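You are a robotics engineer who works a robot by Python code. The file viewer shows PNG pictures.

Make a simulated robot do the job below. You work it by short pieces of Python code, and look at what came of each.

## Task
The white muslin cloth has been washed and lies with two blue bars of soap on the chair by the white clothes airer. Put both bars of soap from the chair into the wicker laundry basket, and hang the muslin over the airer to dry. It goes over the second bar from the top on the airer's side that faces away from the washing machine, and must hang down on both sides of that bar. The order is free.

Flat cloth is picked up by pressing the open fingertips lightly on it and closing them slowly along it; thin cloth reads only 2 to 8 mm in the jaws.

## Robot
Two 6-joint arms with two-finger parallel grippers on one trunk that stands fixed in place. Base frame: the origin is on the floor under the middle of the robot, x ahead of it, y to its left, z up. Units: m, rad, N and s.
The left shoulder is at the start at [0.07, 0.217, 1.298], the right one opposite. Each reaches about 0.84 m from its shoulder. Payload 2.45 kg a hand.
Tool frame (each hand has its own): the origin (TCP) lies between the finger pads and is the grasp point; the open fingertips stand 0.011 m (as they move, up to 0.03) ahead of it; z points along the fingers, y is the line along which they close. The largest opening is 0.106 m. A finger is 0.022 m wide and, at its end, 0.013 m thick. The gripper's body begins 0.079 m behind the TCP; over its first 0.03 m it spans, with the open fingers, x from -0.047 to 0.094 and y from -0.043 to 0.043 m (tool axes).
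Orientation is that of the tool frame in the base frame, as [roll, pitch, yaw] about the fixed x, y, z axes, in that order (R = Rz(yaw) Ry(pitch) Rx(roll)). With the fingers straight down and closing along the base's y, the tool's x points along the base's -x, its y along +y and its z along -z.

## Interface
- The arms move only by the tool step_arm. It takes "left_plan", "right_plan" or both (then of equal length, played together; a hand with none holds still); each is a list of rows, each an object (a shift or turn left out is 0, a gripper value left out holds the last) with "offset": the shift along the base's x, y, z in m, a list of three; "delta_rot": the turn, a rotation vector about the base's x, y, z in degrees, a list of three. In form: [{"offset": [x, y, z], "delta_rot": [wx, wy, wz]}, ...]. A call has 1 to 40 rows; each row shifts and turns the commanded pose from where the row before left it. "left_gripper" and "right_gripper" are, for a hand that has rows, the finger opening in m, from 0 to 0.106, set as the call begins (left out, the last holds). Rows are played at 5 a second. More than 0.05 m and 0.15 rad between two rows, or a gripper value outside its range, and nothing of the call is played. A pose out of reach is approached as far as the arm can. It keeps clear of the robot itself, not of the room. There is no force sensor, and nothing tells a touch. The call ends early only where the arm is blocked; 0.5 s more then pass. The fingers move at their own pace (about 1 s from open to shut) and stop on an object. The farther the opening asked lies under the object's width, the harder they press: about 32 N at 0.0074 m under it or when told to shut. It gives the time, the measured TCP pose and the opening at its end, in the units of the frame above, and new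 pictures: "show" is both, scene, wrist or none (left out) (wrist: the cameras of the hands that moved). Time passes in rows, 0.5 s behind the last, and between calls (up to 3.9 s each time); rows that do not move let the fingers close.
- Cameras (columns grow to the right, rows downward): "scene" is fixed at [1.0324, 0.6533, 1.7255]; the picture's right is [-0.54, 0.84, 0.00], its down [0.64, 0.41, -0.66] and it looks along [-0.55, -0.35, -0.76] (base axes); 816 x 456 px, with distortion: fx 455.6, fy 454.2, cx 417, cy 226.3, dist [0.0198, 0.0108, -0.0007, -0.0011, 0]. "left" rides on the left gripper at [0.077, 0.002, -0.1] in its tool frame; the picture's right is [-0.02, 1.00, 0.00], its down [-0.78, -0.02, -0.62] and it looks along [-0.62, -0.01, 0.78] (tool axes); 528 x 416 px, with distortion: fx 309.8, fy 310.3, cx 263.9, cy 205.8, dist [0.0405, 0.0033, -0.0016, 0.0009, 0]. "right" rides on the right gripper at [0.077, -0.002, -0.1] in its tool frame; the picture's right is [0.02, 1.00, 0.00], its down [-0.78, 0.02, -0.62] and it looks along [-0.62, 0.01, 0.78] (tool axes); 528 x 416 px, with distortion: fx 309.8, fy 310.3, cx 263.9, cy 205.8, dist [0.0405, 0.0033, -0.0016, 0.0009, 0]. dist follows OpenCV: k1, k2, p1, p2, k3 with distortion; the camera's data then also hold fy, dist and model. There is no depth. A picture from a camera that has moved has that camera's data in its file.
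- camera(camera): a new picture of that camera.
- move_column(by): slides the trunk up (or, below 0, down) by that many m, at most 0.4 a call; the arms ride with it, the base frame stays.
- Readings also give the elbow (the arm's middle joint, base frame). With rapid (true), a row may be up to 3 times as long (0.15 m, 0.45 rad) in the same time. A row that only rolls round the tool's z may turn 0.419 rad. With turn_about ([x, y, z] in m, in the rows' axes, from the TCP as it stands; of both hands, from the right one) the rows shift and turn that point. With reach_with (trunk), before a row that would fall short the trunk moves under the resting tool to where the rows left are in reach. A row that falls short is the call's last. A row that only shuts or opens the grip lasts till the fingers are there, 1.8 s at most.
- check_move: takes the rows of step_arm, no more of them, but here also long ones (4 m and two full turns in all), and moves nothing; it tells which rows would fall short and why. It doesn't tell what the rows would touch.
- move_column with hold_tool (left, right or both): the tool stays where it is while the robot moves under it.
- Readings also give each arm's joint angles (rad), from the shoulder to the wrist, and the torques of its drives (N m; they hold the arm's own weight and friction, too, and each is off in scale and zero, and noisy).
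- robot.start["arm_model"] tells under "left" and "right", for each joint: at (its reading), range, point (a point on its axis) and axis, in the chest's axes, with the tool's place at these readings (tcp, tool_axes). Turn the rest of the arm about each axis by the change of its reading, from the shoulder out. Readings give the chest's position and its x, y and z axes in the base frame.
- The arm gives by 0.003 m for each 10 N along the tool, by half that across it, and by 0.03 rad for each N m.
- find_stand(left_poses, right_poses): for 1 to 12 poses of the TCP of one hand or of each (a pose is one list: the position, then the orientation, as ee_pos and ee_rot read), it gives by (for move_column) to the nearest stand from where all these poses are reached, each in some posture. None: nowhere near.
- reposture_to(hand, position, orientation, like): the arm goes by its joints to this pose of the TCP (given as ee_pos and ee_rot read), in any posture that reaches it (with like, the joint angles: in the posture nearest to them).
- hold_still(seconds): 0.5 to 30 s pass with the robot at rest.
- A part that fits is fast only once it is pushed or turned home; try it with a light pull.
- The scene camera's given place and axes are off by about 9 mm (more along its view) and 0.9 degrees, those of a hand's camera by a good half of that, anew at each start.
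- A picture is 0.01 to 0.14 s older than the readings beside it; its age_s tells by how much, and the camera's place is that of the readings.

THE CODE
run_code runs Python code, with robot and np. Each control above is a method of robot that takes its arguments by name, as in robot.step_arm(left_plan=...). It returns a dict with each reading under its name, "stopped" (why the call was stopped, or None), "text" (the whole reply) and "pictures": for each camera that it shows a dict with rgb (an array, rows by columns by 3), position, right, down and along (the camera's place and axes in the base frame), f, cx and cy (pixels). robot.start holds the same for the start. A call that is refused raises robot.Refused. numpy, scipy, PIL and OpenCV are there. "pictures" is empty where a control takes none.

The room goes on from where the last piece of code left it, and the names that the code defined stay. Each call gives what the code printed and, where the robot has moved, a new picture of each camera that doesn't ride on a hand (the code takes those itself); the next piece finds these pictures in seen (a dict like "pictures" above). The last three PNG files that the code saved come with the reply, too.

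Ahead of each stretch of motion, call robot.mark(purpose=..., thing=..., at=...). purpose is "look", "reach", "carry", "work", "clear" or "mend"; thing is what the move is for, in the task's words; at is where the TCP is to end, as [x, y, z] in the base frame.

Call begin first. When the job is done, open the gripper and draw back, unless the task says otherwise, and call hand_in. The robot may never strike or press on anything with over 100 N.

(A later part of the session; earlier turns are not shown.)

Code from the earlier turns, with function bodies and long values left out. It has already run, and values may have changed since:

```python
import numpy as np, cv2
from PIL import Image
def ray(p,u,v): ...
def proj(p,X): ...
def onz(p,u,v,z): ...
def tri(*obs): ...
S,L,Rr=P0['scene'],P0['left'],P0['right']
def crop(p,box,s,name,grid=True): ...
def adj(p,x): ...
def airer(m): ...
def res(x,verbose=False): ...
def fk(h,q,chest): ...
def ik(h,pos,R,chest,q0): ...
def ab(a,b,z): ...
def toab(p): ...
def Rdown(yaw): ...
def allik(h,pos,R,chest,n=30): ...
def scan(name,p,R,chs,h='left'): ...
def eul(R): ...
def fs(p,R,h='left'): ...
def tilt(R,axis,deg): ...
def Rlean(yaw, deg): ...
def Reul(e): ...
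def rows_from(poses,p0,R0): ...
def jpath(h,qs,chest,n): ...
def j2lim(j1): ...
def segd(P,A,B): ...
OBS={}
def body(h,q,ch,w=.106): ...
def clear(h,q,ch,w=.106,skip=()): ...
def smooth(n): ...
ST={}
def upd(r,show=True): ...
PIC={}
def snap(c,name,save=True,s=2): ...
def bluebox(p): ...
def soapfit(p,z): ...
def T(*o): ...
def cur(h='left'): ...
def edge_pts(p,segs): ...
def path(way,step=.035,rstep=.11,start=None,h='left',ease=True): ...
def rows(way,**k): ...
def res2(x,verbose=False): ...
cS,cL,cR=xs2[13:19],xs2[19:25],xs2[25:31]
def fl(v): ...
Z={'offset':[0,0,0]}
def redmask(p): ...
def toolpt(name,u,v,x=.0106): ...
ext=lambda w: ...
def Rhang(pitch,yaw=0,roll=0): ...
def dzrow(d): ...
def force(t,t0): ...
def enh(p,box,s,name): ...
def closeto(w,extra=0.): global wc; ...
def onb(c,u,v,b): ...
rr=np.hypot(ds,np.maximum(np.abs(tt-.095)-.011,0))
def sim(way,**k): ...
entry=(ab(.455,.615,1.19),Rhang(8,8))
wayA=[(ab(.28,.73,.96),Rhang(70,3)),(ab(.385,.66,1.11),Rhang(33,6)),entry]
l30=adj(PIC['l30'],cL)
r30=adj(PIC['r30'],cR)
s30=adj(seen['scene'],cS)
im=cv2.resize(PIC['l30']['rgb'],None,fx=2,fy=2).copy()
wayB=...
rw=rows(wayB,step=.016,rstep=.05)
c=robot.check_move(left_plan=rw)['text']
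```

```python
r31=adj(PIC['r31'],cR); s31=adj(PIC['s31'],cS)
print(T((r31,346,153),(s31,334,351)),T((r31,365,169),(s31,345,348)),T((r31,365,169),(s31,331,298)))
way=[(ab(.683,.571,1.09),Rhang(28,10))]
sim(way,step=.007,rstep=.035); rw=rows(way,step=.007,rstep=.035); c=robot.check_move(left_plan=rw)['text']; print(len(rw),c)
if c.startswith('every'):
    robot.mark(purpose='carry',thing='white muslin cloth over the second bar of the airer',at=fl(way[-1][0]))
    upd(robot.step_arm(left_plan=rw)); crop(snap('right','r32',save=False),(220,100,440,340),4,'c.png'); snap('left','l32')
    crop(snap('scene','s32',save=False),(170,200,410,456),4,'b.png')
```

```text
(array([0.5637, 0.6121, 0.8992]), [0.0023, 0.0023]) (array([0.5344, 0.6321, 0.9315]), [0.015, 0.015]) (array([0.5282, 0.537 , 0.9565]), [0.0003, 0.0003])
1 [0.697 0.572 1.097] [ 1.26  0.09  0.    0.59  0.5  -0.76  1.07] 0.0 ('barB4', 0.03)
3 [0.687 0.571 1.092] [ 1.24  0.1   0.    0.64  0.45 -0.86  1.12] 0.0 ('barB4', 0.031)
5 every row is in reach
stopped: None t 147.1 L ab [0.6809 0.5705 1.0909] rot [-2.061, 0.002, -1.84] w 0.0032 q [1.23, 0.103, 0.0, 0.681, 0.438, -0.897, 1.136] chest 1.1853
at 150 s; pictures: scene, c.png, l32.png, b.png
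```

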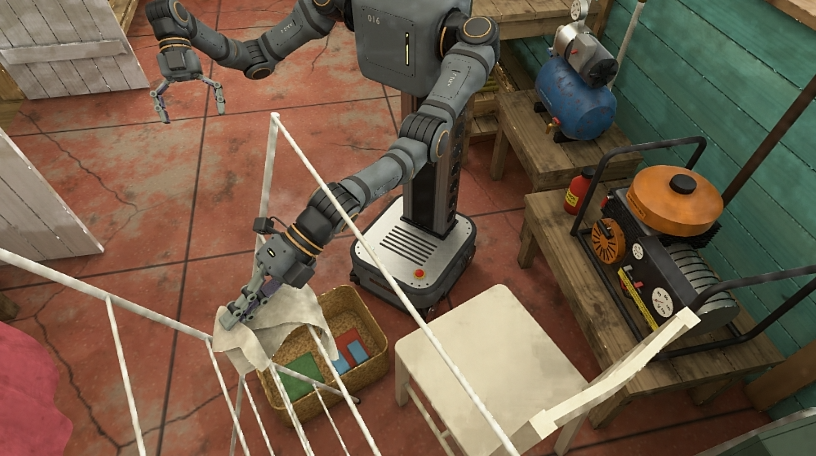

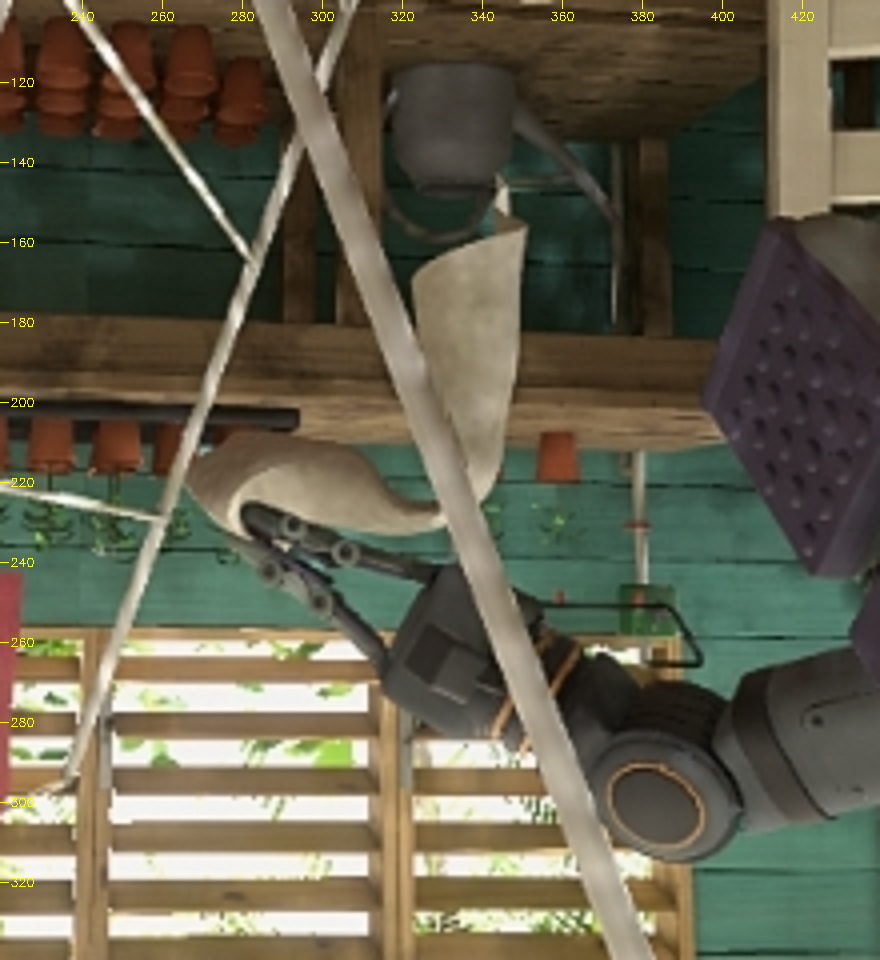

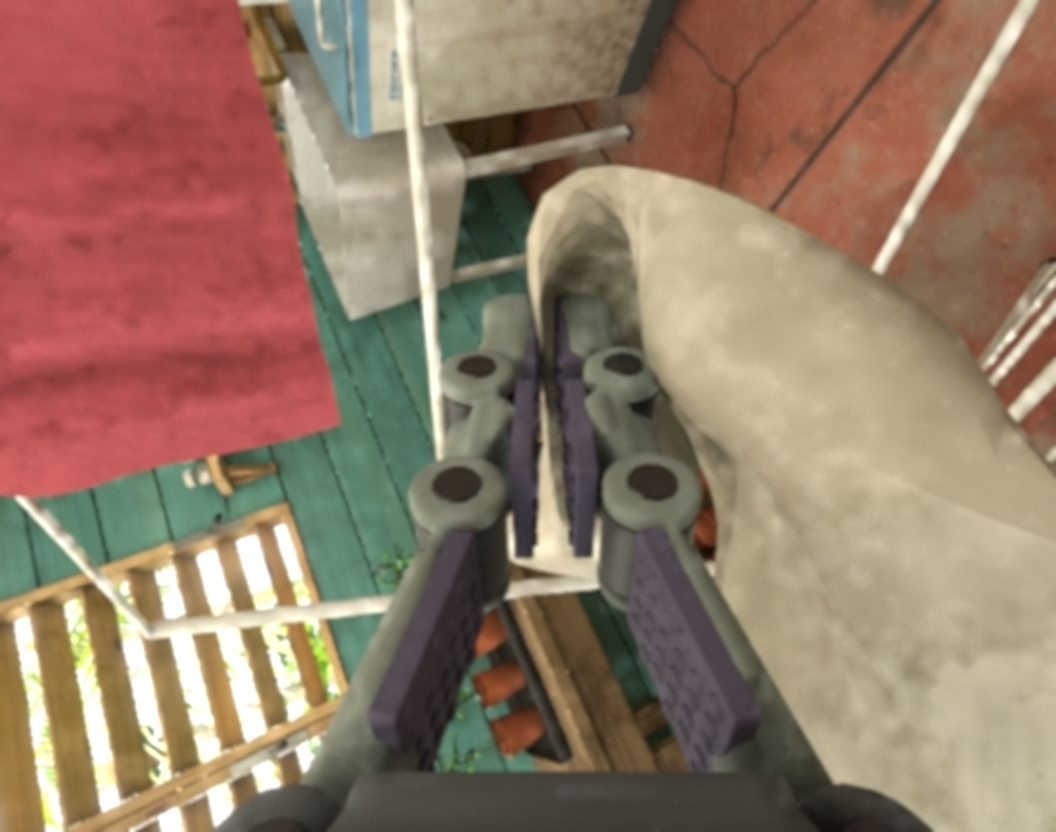

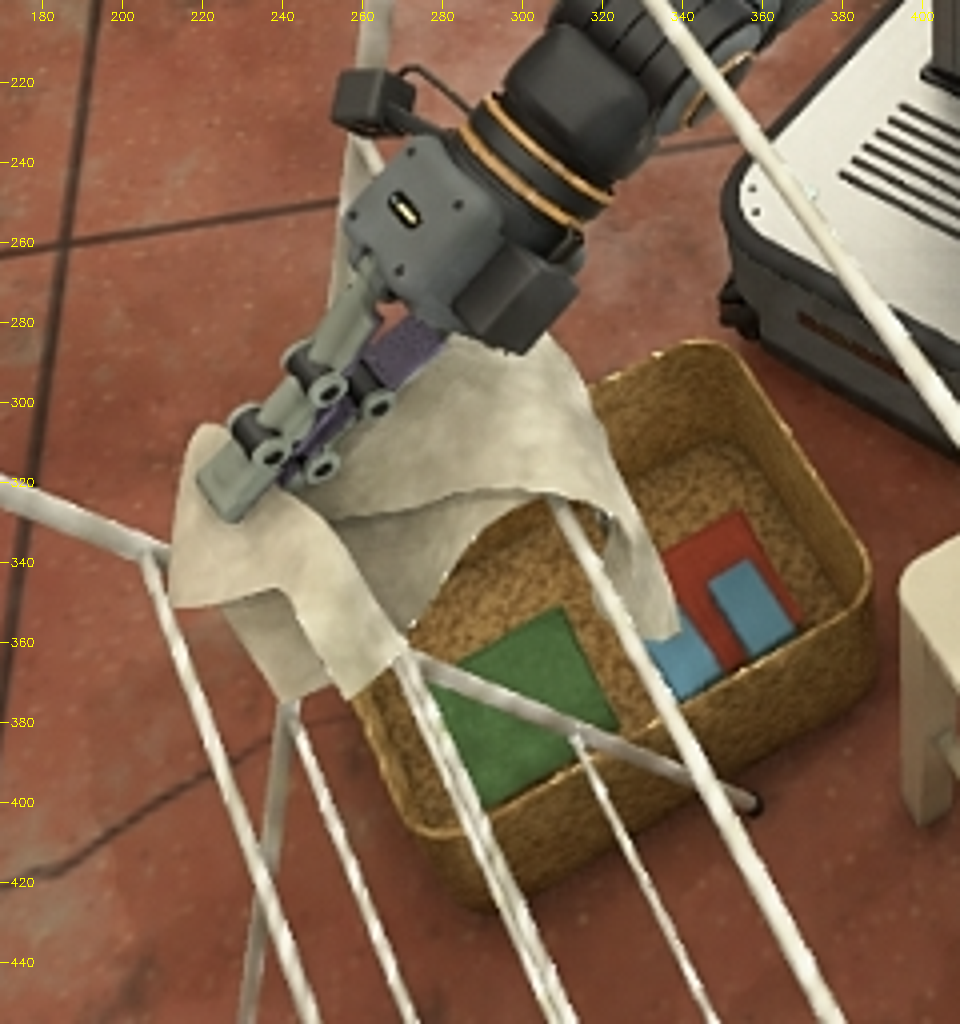

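```python
robot.mark(purpose='clear',thing='white muslin cloth',at=fl(cur()[0]))
upd(robot.step_arm(left_plan=[Z,Z,Z],left_gripper=.04))
crop(snap('right','r33',save=False),(220,100,440,340),4,'c.png'); snap('left','l33'); crop(snap('scene','s33',save=False),(170,200,410,456),4,'b.png')
```

```text
stopped: None t 151.4 L ab [0.6814 0.571  1.0908] rot [-2.063, 0.002, -1.842] w 0.0404 q [1.232, 0.101, 0.0, 0.677, 0.436, -0.897, 1.136] chest 1.1853
at 152 s; pictures: scene, c.png, l33.png, b.png
```

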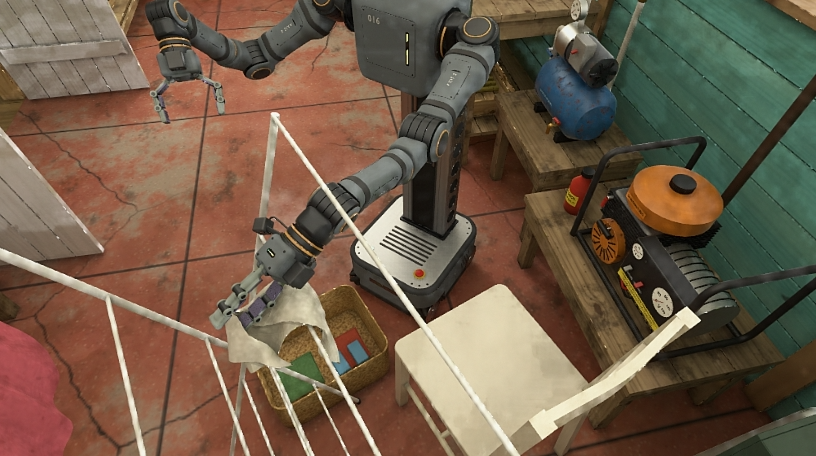

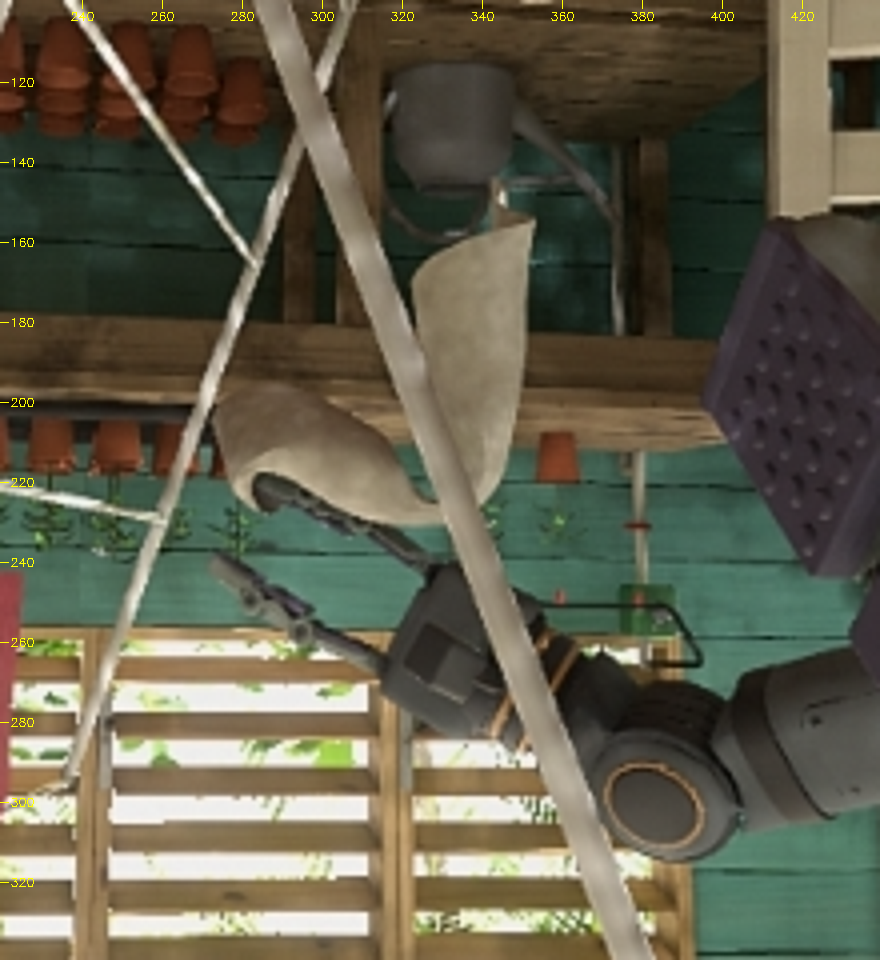

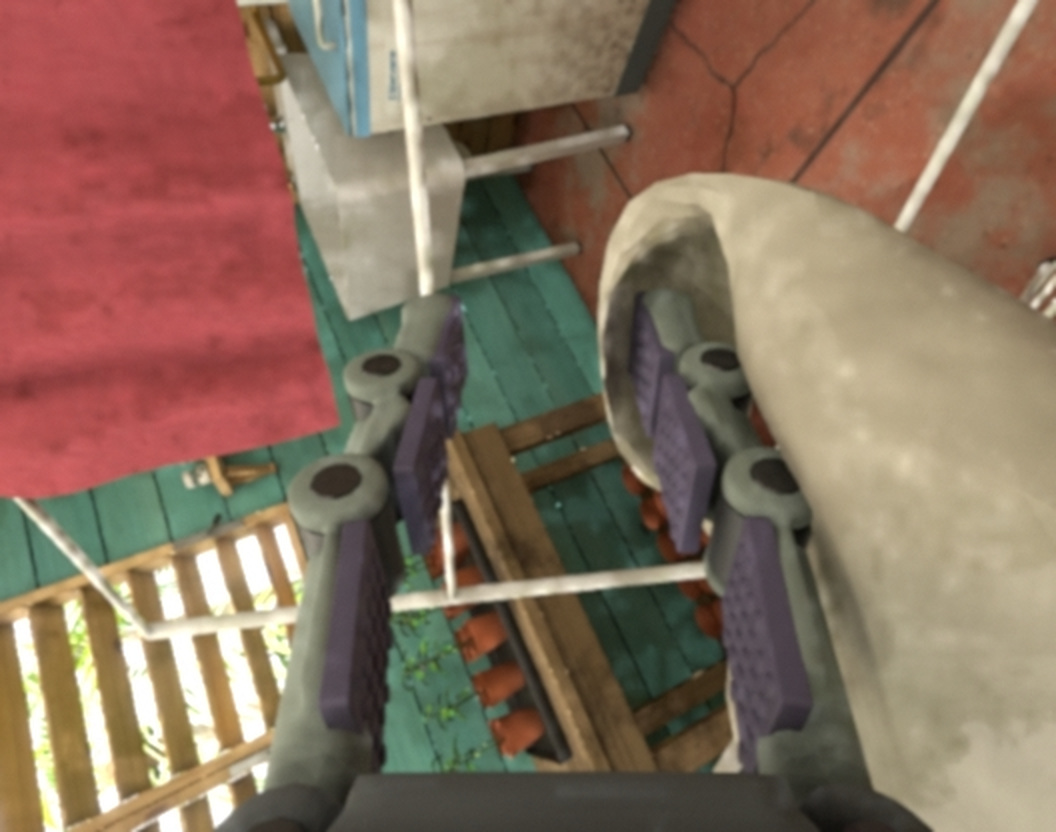

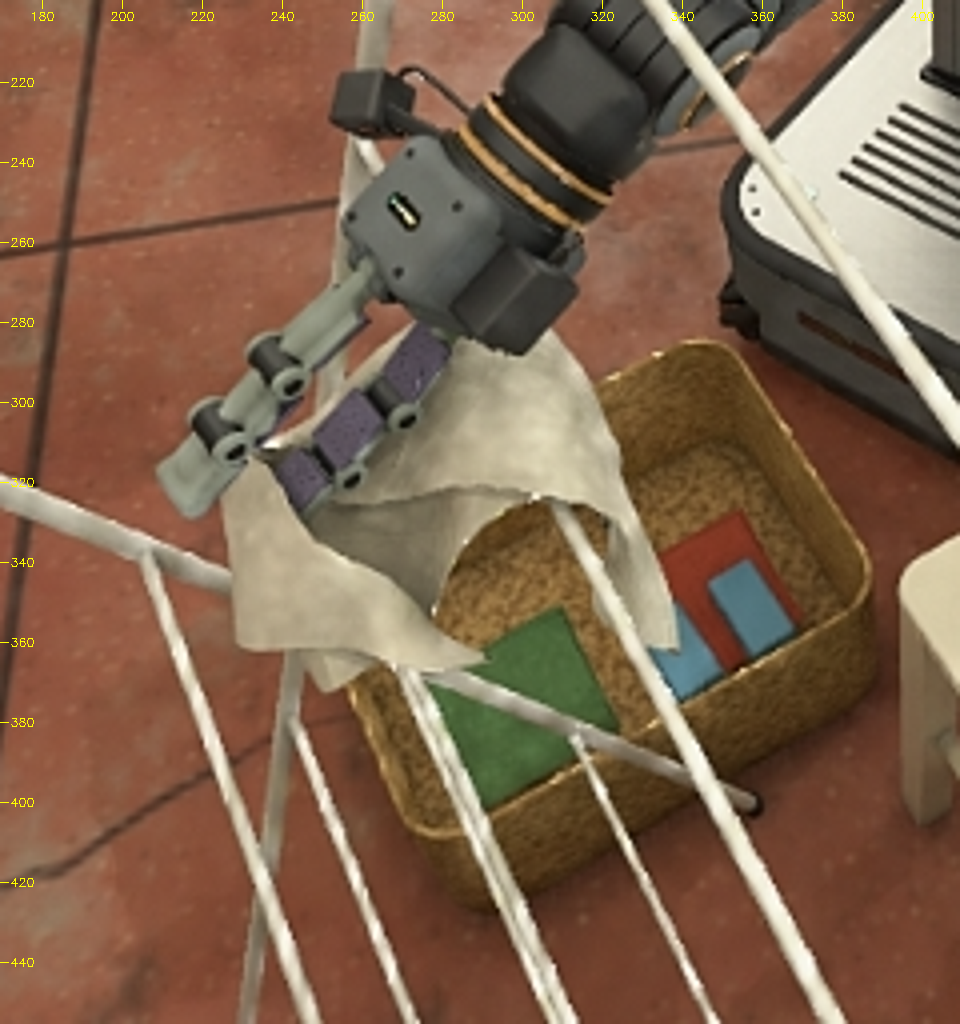

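```python
p,R=cur(); way=[(p+ab(.003,-.008,.004),Rhang(28,10,60))]
print(toab(way[0][1].T)); sim(way,step=.01,rstep=.14); rw=rows(way,step=.01,rstep=.12); c=robot.check_move(left_plan=rw)['text']; print(len(rw),c)
if c.startswith('every'):
    robot.mark(purpose='clear',thing='let the white muslin cloth slide off the finger',at=fl(way[0][0]))
    upd(robot.step_arm(left_plan=rw,left_gripper=.05))
    crop(snap('right','r34',save=False),(220,80,440,320),4,'c.png'); snap('left','l34'); crop(snap('scene','s34',save=False),(170,200,410,456),4,'b.png')
```

```text
[[-0.3136 -0.563  -0.7647]
 [-0.3816  0.8121 -0.4415]
 [ 0.8695  0.1533 -0.4695]]
1 [0.682 0.57  1.092] [ 1.23  0.1   0.    0.68  0.43 -0.9   0.95] 0.0 ('barB4', 0.017)
3 [0.683 0.568 1.093] [ 1.23  0.09  0.    0.68  0.43 -0.9   0.7 ] 0.0 ('barB4', 0.008)
5 [0.684 0.565 1.094] [ 1.23  0.09  0.    0.69  0.42 -0.9   0.42] 0.0 ('barB4', 0.015)
7 [0.684 0.564 1.094] [ 1.23  0.09  0.    0.69  0.42 -0.91  0.19] 0.0 ('barB4', 0.01)
11 every row is in reach
stopped: None t 154.8 L ab [0.6839 0.5624 1.0936] rot [-2.384, 0.87, -2.524] w 0.0502 q [1.22, 0.089, 0.0, 0.707, 0.428, -0.906, 0.106] chest 1.1853
at 157 s; pictures: scene, c.png, l34.png, b.png
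```

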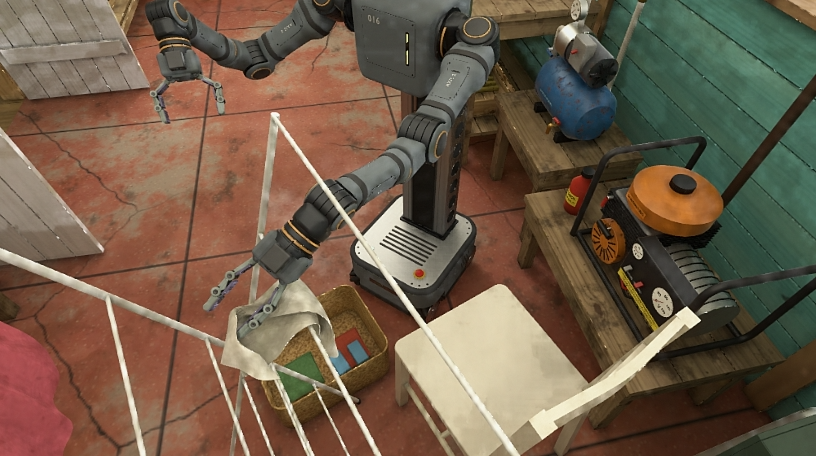

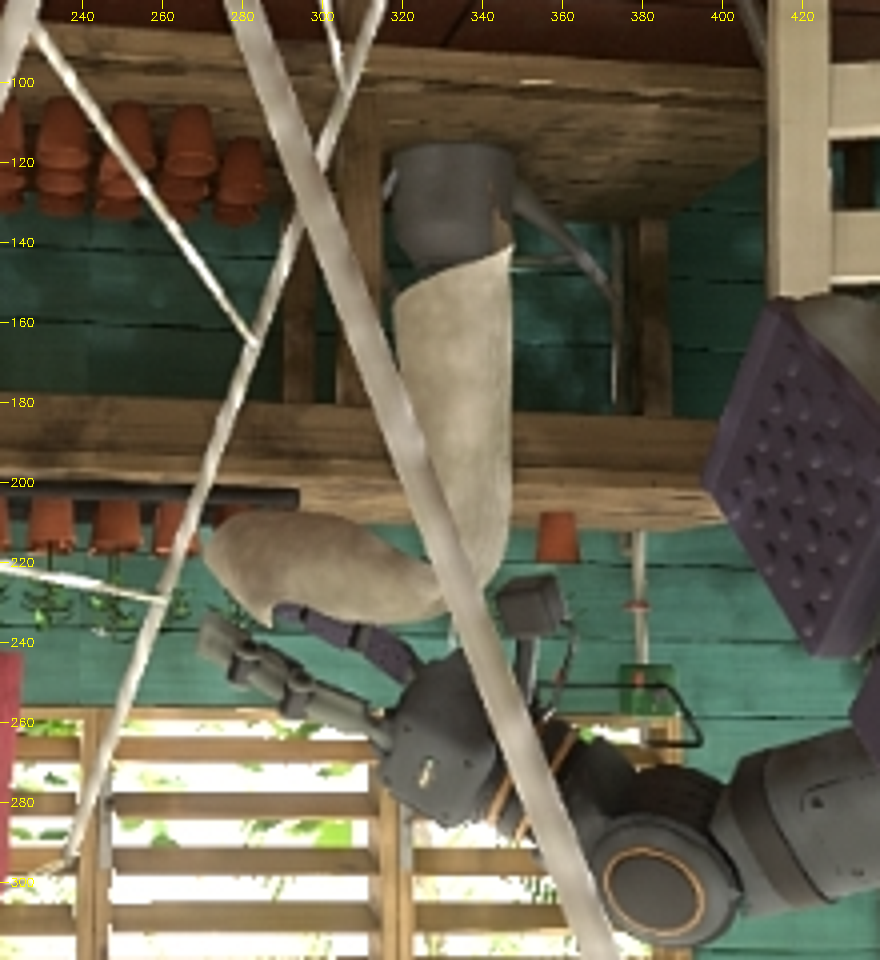

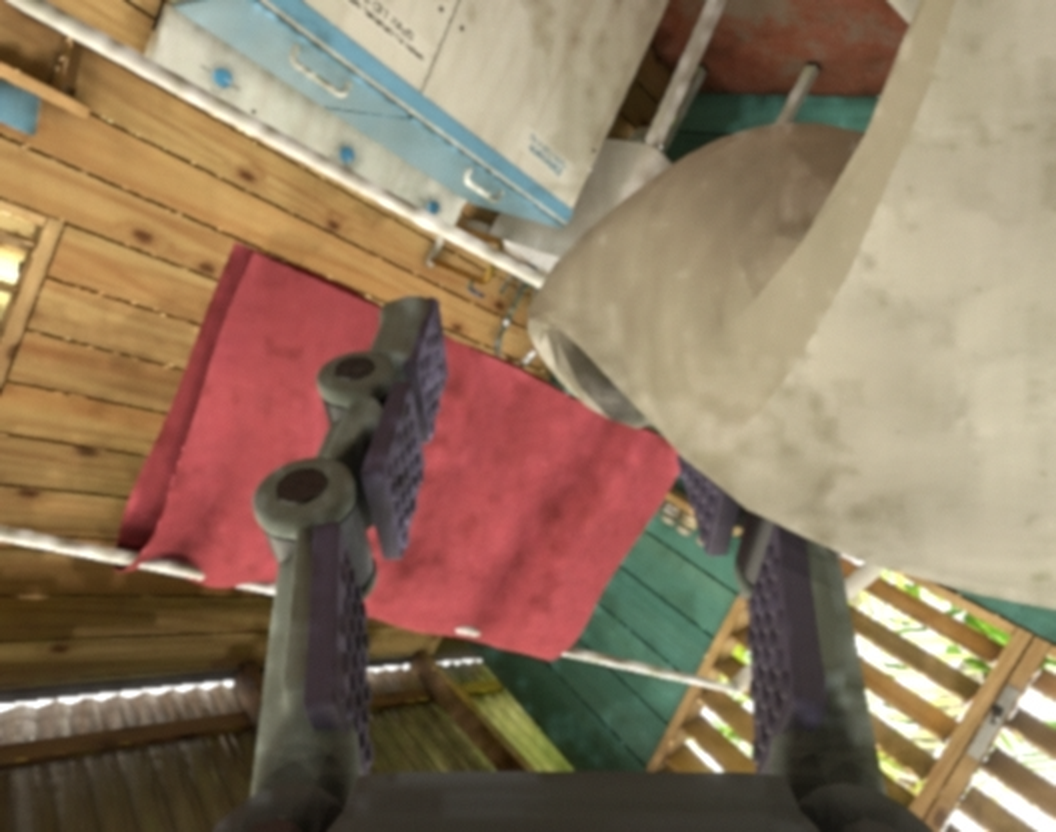

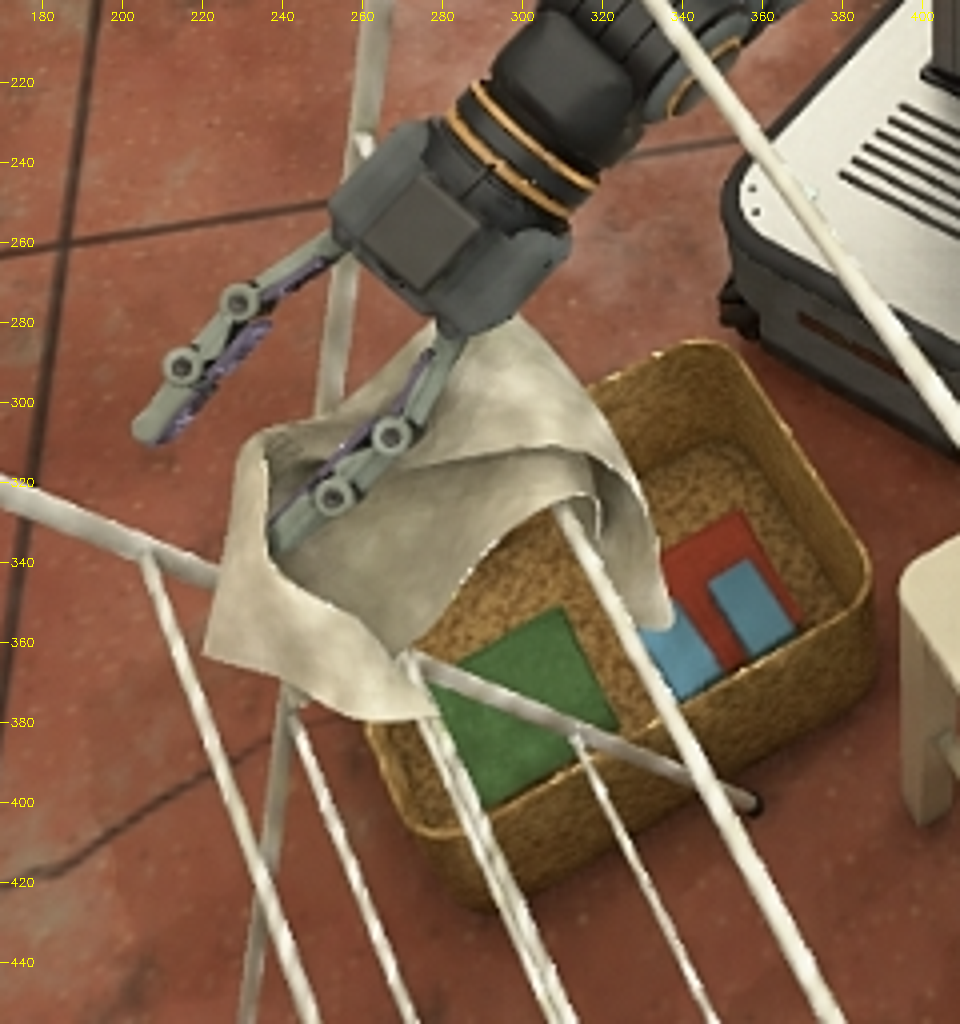

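```python
r34=adj(PIC['r34'],cR); s34=adj(PIC['s34'],cS)
print('near tips',onb(r34,344,131,.61),onb(r34,348,141,.54))
print('hood front',onb(r34,270,215,.6),'rim',onb(r34,287,236,.58))
def dif(a,b,box):
    A=cv2.cvtColor(a['rgb'],cv2.COLOR_RGB2GRAY)[box[1]:box[3],box[0]:box[2]].astype(np.float32); B=cv2.cvtColor(b['rgb'],cv2.COLOR_RGB2GRAY)[box[1]:box[3],box[0]:box[2]].astype(np.float32)
    return np.round(cv2.phaseCorrelate(A,B)[0],2)
print('airer top shift px',dif(S,PIC['s34'],(255,100,295,140)),dif(S,PIC['s34'],(85,280,130,325)))
p,R=cur()
way=[(p+ab(.002,0,.012),Rhang(27,10,45)),(p+ab(.008,.004,.012),Rhang(27,10,20)),(p+ab(.022,.006,.006),Rhang(27,10,0))]
for P_,R_ in path(way,step=.007,rstep=.11): print(toab(P_).round(3),'cam',toab(P_+R_@[.08,0,-.1]).round(3),'low tip',toab(P_+R_@[0,.025,.028]).round(3),toab(P_+R_@[0,-.025,.028]).round(3))
sim(way,step=.007,rstep=.11); rw=rows(way,step=.007,rstep=.11); print(len(rw),robot.check_move(left_plan=rw)['text'])
```

```text
near tips [0.5653 0.61   0.8481] [0.5594 0.54   0.8957]
hood front [0.7336 0.6    1.0406] rim [0.6905 0.58   1.0892]
airer top shift px [-0.16  0.09] [0.6  0.42]
[0.684 0.562 1.096] cam [0.574 0.499 1.084] low tip [0.699 0.586 1.071] [0.719 0.547 1.095]
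[0.685 0.562 1.1  ] cam [0.577 0.494 1.089] low tip [0.699 0.585 1.073] [0.72  0.548 1.1  ]
[0.686 0.562 1.104] cam [0.581 0.489 1.097] low tip [0.699 0.584 1.076] [0.721 0.55  1.106]
[0.687 0.563 1.106] cam [0.585 0.485 1.103] low tip [0.7   0.582 1.076] [0.722 0.552 1.109]
[0.688 0.564 1.106] cam [0.59  0.481 1.109] low tip [0.701 0.581 1.075] [0.724 0.555 1.111]
[0.689 0.565 1.106] cam [0.596 0.478 1.115] low tip [0.702 0.58  1.074] [0.726 0.559 1.112]
[0.691 0.566 1.106] cam [0.601 0.476 1.122] low tip [0.704 0.578 1.073] [0.727 0.562 1.113]
[0.693 0.567 1.105] cam [0.608 0.474 1.128] low tip [0.706 0.577 1.071] [0.73  0.565 1.113]
[0.697 0.567 1.103] cam [0.615 0.473 1.133] low tip [0.71  0.575 1.069] [0.734 0.568 1.112]
[0.701 0.568 1.102] cam [0.622 0.473 1.138] low tip [0.714 0.573 1.067] [0.737 0.571 1.111]
[0.704 0.568 1.101] cam [0.628 0.474 1.142] low tip [0.717 0.572 1.066] [0.74  0.573 1.11 ]
[0.706 0.568 1.1  ] cam [0.632 0.474 1.145] low tip [0.719 0.571 1.065] [0.742 0.575 1.109]
1 [0.685 0.562 1.1  ] [ 1.23  0.09  0.    0.7   0.42 -0.91  0.24] 0.0 ('barB4', 0.014)
3 [0.687 0.563 1.106] [ 1.24  0.09  0.    0.69  0.42 -0.9   0.43] 0.0 ('barB4', 0.014)
5 [0.689 0.565 1.106] [ 1.27  0.08  0.    0.64  0.43 -0.88  0.62] 0.0 ('barB4', 0.01)
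7 [0.693 0.567 1.105] [ 1.3   0.08  0.    0.58  0.43 -0.85  0.82] 0.0 ('barB4', 0.021)
9 [0.701 0.568 1.102] [ 1.37  0.08  0.    0.44  0.45 -0.79  0.96] 0.0 ('barB5', 0.024)
11 [0.706 0.568 1.1  ] [ 1.48  0.07  0.    0.23  0.49 -0.69  1.02] 0.0 ('barB5', 0.025)
12 every row is in reach
at 157 s; pictures: scene
```

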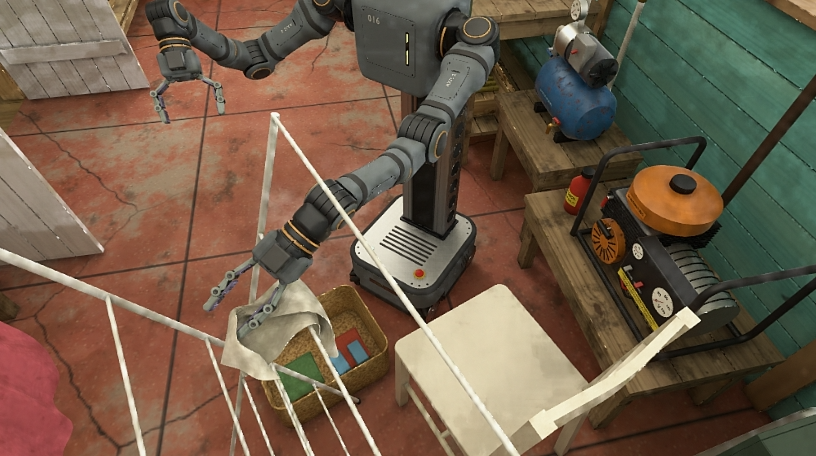

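```python
way=[(p+ab(.002,0,.013),Rhang(26,10,45)),(p+ab(.009,0,.015),Rhang(24,10,20)),(ab(.711,.558,1.105),Rhang(19,10,0))]
sim(way,step=.006,rstep=.11); rw=rows(way,step=.006,rstep=.11); c=robot.check_move(left_plan=rw)['text']; print(len(rw),c)
if c.startswith('every'):
    robot.mark(purpose='mend',thing='even out the white muslin cloth on the bar',at=fl(way[-1][0]))
    upd(robot.step_arm(left_plan=rw))
    crop(snap('right','r35',save=False),(220,80,440,320),4,'c.png'); snap('left','l35'); crop(snap('scene','s35',save=False),(170,200,410,456),4,'b.png')
```

```text
1 [0.685 0.562 1.1  ] [ 1.22  0.09  0.    0.71  0.43 -0.9   0.24] 0.0 ('barB4', 0.013)
3 [0.687 0.562 1.107] [ 1.23  0.09  0.    0.72  0.43 -0.89  0.43] 0.0 ('barB4', 0.013)
5 [0.69  0.562 1.108] [ 1.23  0.08  0.    0.7   0.44 -0.86  0.63] 0.0 ('barB4', 0.008)
7 [0.695 0.562 1.108] [ 1.24  0.08  0.    0.68  0.46 -0.82  0.82] 0.0 ('barB4', 0.02)
9 [0.704 0.56  1.106] [ 1.25  0.07  0.    0.62  0.5  -0.74  0.96] 0.0 ('barB4', 0.034)
11 [0.711 0.558 1.105] [ 1.25  0.06  0.    0.58  0.52 -0.68  1.06] 0.0 ('postB-1', 0.034)
12 every row is in reach
stopped: None t 159.4 L ab [0.7116 0.5579 1.105 ] rot [-1.905, -0.001, -1.842] w 0.0502 q [1.265, 0.065, 0.0, 0.564, 0.532, -0.674, 1.045] chest 1.1853
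at 161 s; pictures: scene, c.png, l35.png, b.png
```

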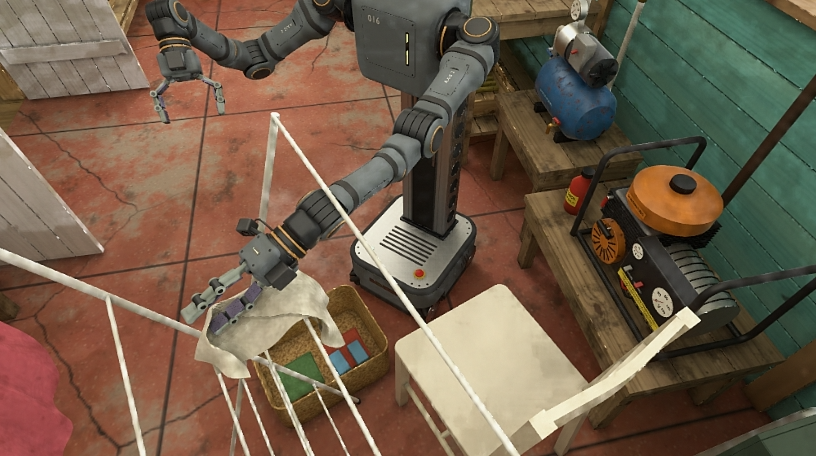

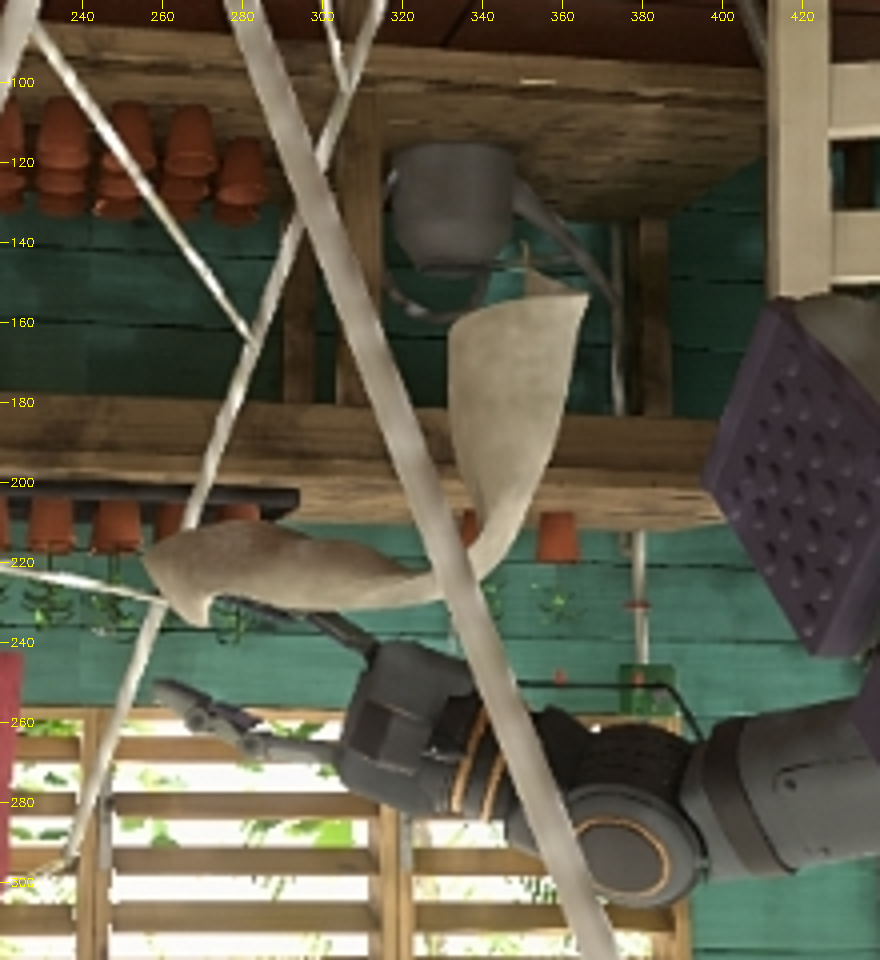

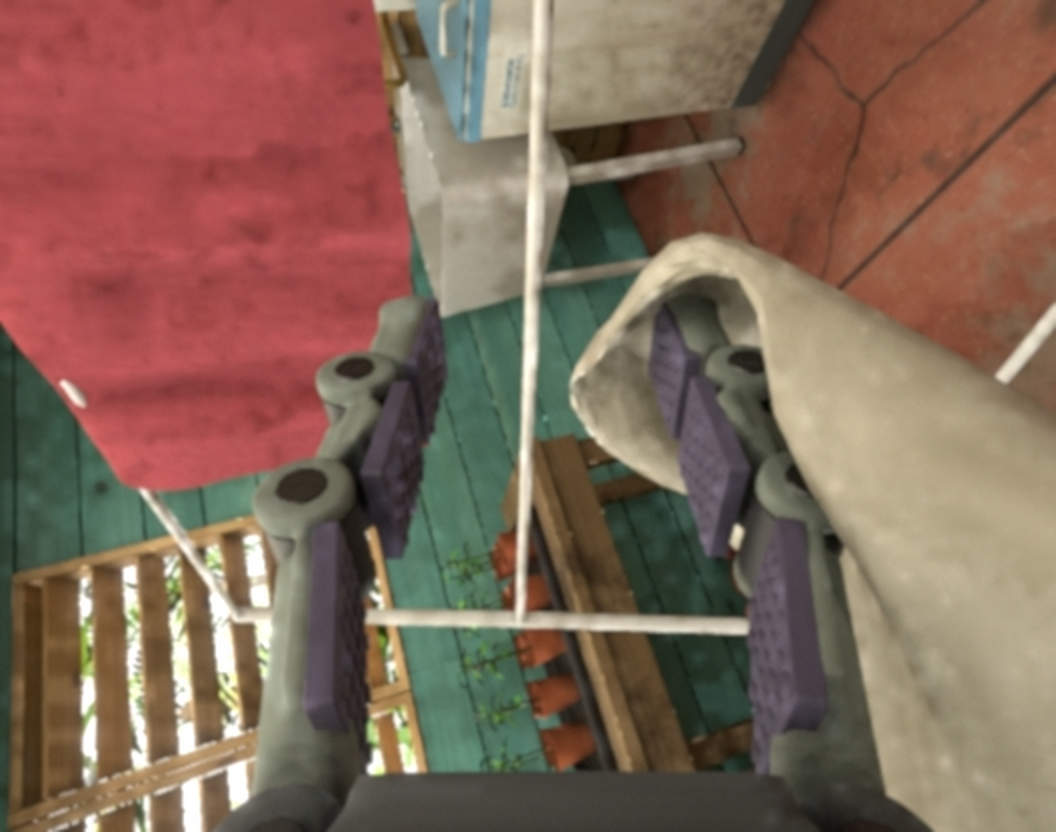

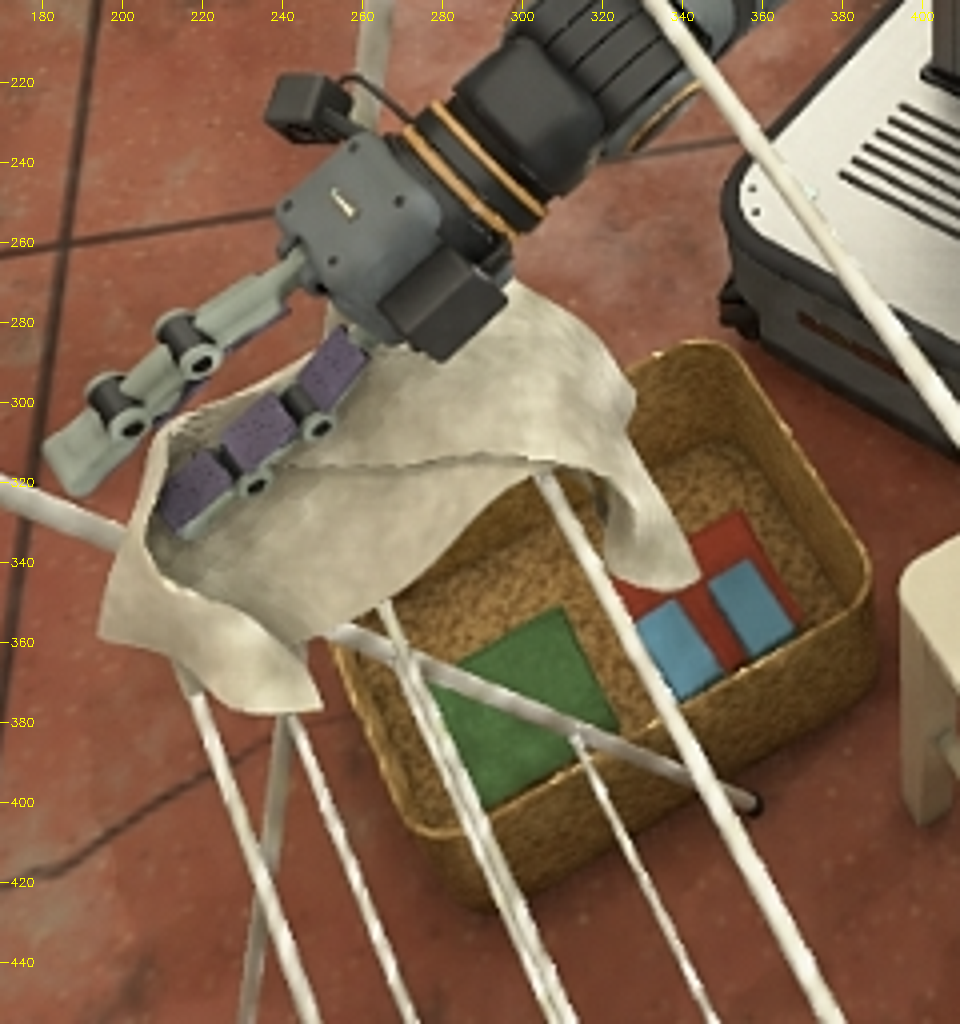

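```python
r35=adj(PIC['r35'],cR); s35=adj(PIC['s35'],cS)
print('near tips',T((r35,350,140),(s35,344,344)),T((r35,366,153),(s35,328,299)))
for b in (.6,.64): print(onb(r35,350,140,b))
print('far pts',[toab(onz(s35,u,v,z)).round(3) for u,v,z in ((194,358,1.05),(250,377,1.04),(245,360,1.04),(210,307,1.07))])
scale=.365/rr.max(); R_=np.sort(rr.ravel())*scale
def drop(r0,th0,mu,cd,dt=5e-4):
    hist,ed=np.histogram(R_,bins=150); m=hist/hist.sum(); rc=(ed[1:]+ed[:-1])/2
    r,v,th,om=r0,0.,th0,0.   # r: cloth beyond the bar, th: far part below level
    for i in range(int(3/dt)):
        if r<.03 or r>.33: return np.nan
        far=rc<r; mf=m[far].sum(); mn=1-mf; l=np.maximum(r-rc[far]-.015,.005); S1=(m[far]*l).sum(); I=(m[far]*l*l).sum()
        Ff=mf*9.81*np.sin(th)+S1*om**2; Fn=mn*9.81; k=np.exp(mu*(np.pi/2+min(th,np.pi/2)))
        d=np.sign(v) if abs(v)>1e-3 else (1 if Ff>k*Fn else -1 if Fn>k*Ff else 0)
        if d>0: acc=(Ff-k*Fn)/(mf+k*mn)
        elif d<0: acc=(k*Ff-Fn)/(k*mf+mn)
        else: acc=0;v=0
        vn=v+acc*dt; v=0 if (v*vn<0) else vn; r+=v*dt
        om+=((9.81*S1*np.cos(th)-2*S1*v*om)/I-cd*om)*dt; th+=om*dt
        if th>np.pi/2+.2: om=min(om,0)
    return round(float((R_<r).mean()),2)
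for f0 in (.45,.52,.58,.65,.72):
    r0=np.quantile(R_,f0); print(f0,round(r0,3),[[drop(r0,0.1,mu,cd) for mu in (.2,.3,.5,.8)] for cd in (1,6)])
```

```text
near tips (array([0.5466, 0.5977, 0.8752]), [0.0064, 0.0064]) (array([0.5287, 0.5183, 0.9292]), [0.0016, 0.0016])
[0.5528 0.6    0.8736]
[0.5511 0.64   0.8601]
far pts [array([0.768, 0.583, 1.05 ]), array([0.707, 0.653, 1.04 ]), array([0.705, 0.622, 1.04 ]), array([0.72, 0.52, 1.07])]
0.45 0.146 [[0.39, 0.41, 0.43, 0.45], [0.37, 0.4, 0.43, 0.44]]
0.52 0.166 [[0.48, 0.49, 0.51, 0.52], [0.46, 0.48, 0.5, 0.52]]
0.58 0.181 [[0.61, 0.56, 0.57, 0.58], [0.54, 0.55, 0.57, 0.58]]
0.65 0.199 [[nan, nan, 0.64, 0.65], [nan, 0.64, 0.64, 0.65]]
0.72 0.215 [[nan, nan, 0.75, 0.72], [nan, nan, 0.72, 0.72]]
at 161 s; pictures: none, as the robot has not moved
```

```python
p,R=cur()
ps=[(p+ab(-.026,-.004,.014),Rhang(18,10)),(p+ab(-.032,-.005,.028),Rhang(15,10))]
rw=rows_from(ps,p,R); c=robot.check_move(left_plan=rw)['text']; print(c); sim(ps,step=.01)
if c.startswith('every'):
    robot.mark(purpose='clear',thing='white muslin cloth',at=fl(ps[-1][0]))
    upd(robot.step_arm(left_plan=rw))
    snap('left','l36'); crop(snap('right','r36',save=False),(220,80,440,320),4,'c.png'); crop(snap('scene','s36',save=False),(170,200,410,456),4,'b.png')
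```

```text
every row is in reach
1 [0.7   0.556 1.111] [ 1.19  0.07  0.    0.73  0.5  -0.75  1.11] 0.0 ('postB-1', 0.032)
3 [0.685 0.554 1.121] [ 1.11  0.09  0.    0.89  0.48 -0.81  1.15] 0.0 ('postB-1', 0.031)
5 [0.68  0.553 1.133] [ 1.08  0.09  0.    0.96  0.5  -0.8   1.16] 0.0 ('postB-1', 0.031)
stopped: None t 162.4 L ab [0.6786 0.5554 1.1319] rot [-1.831, 0.002, -1.841] w 0.0502 q [1.07, 0.096, 0.0, 0.972, 0.504, -0.796, 1.152] chest 1.1853
at 165 s; pictures: scene, l36.png, c.png, b.png
```

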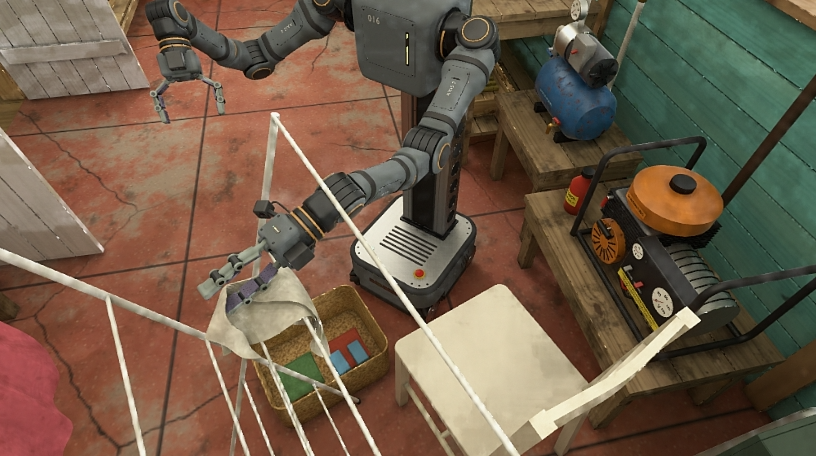

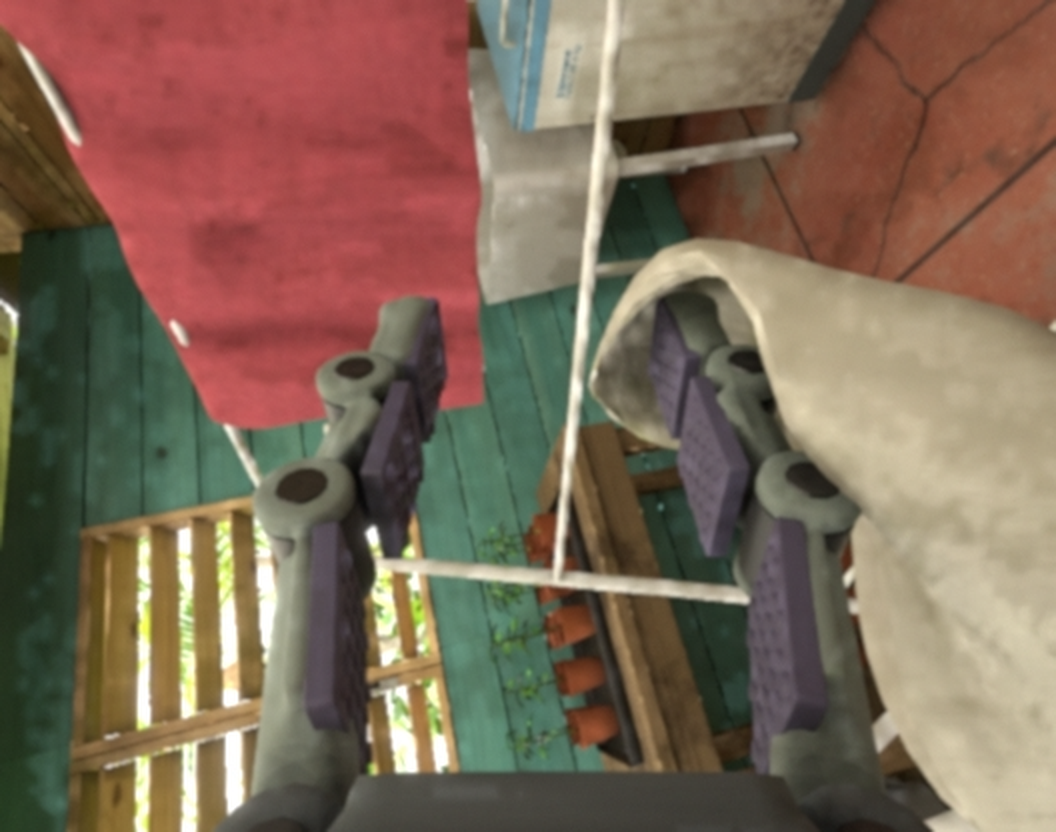

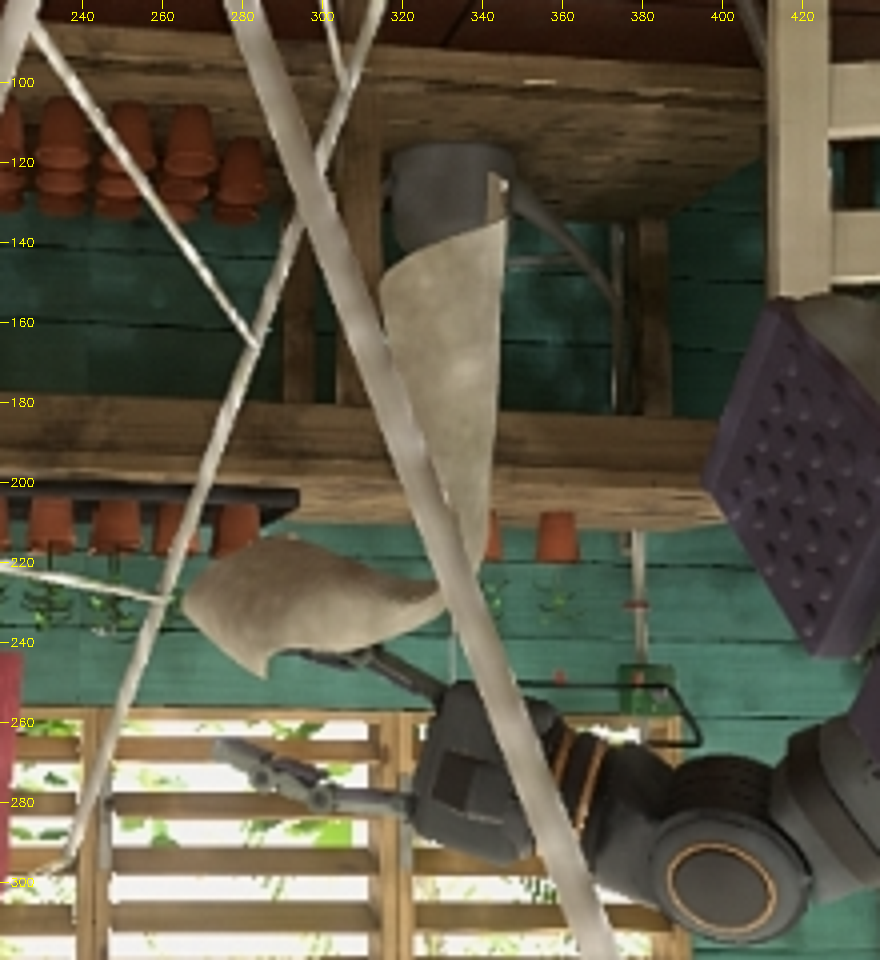

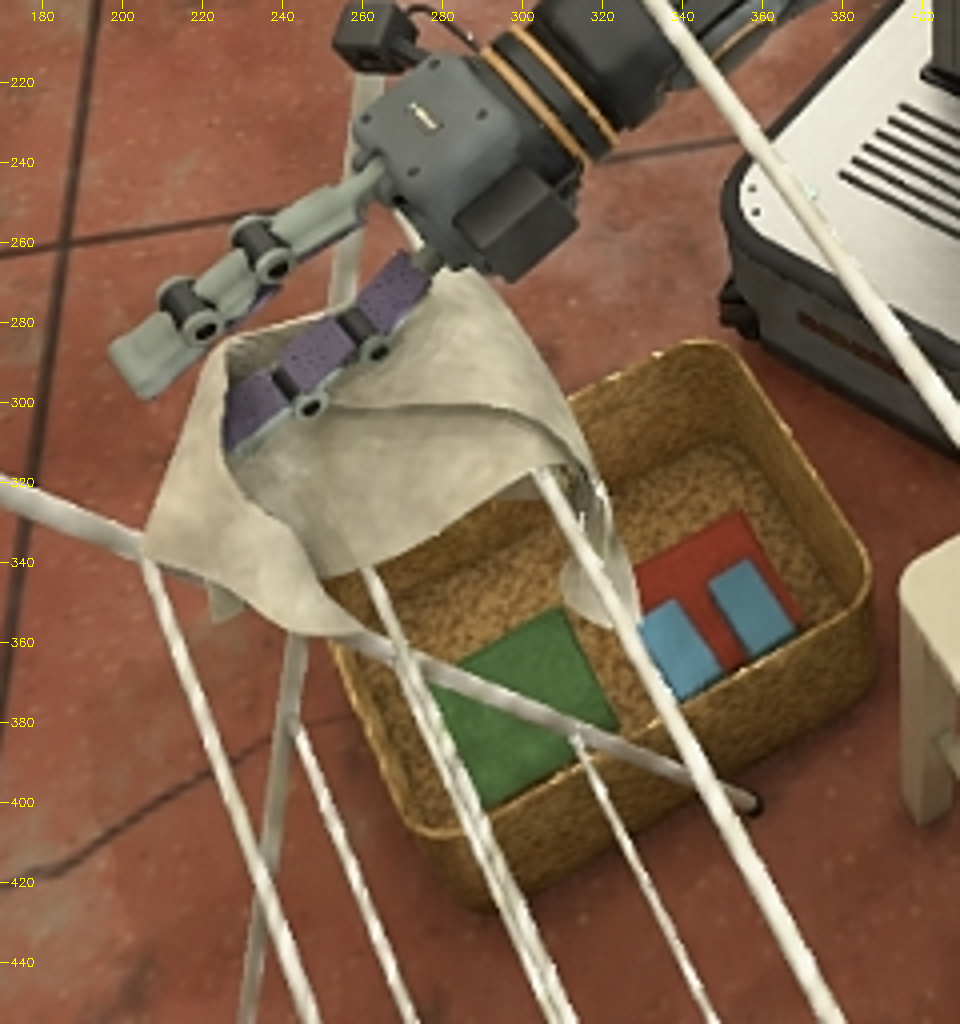

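```python
way=[(ab(.703,.552,1.124),Rhang(13,10)),(ab(.723,.55,1.108),Rhang(12,10)),(ab(.716,.549,1.087),Rhang(21,10)),(ab(.701,.549,1.072),Rhang(28,10))]
for P_,R_ in way: print('low tip',toab(P_+R_@[0,.031,.028]).round(3))
sim(way,step=.008,rstep=.04); rw=rows(way,step=.008,rstep=.04); c=robot.check_move(left_plan=rw)['text']; print(len(rw),c)
```

```text
low tip [0.723 0.556 1.087]
low tip [0.744 0.554 1.072]
low tip [0.731 0.552 1.048]
low tip [0.711 0.551 1.031]
1 [0.687 0.554 1.129] [ 1.09  0.09  0.    0.92  0.51 -0.76  1.13] 0.0 ('postB-1', 0.029)
3 [0.698 0.553 1.126] [ 1.12  0.07  0.    0.84  0.53 -0.7   1.1 ] 0.0 ('postB-1', 0.027)
5 [0.71  0.551 1.119] [ 1.16  0.06  0.    0.74  0.56 -0.63  1.05] 0.0 ('postB-1', 0.026)
7 [0.722 0.55  1.109] [ 1.21  0.04  0.    0.6   0.62 -0.55  0.97] 0.0 ('postB-1', 0.028)
9 [0.72  0.55  1.099] [ 1.23  0.04  0.    0.58  0.56 -0.6   1.02] 0.0 ('postB-1', 0.026)
11 [0.717 0.549 1.089] [ 1.25  0.04  0.    0.56  0.49 -0.66  1.07] 0.0 ('postB-1', 0.025)
13 [0.71  0.549 1.081] [ 1.25  0.05  0.    0.58  0.44 -0.74  1.12] 0.0 ('barB4', 0.02)
15 [0.703 0.549 1.074] [ 1.24  0.05  0.    0.59  0.41 -0.8   1.15] 0.0 ('barB4', 0.016)
17 every row is in reach
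at 165 s; pictures: scene
```

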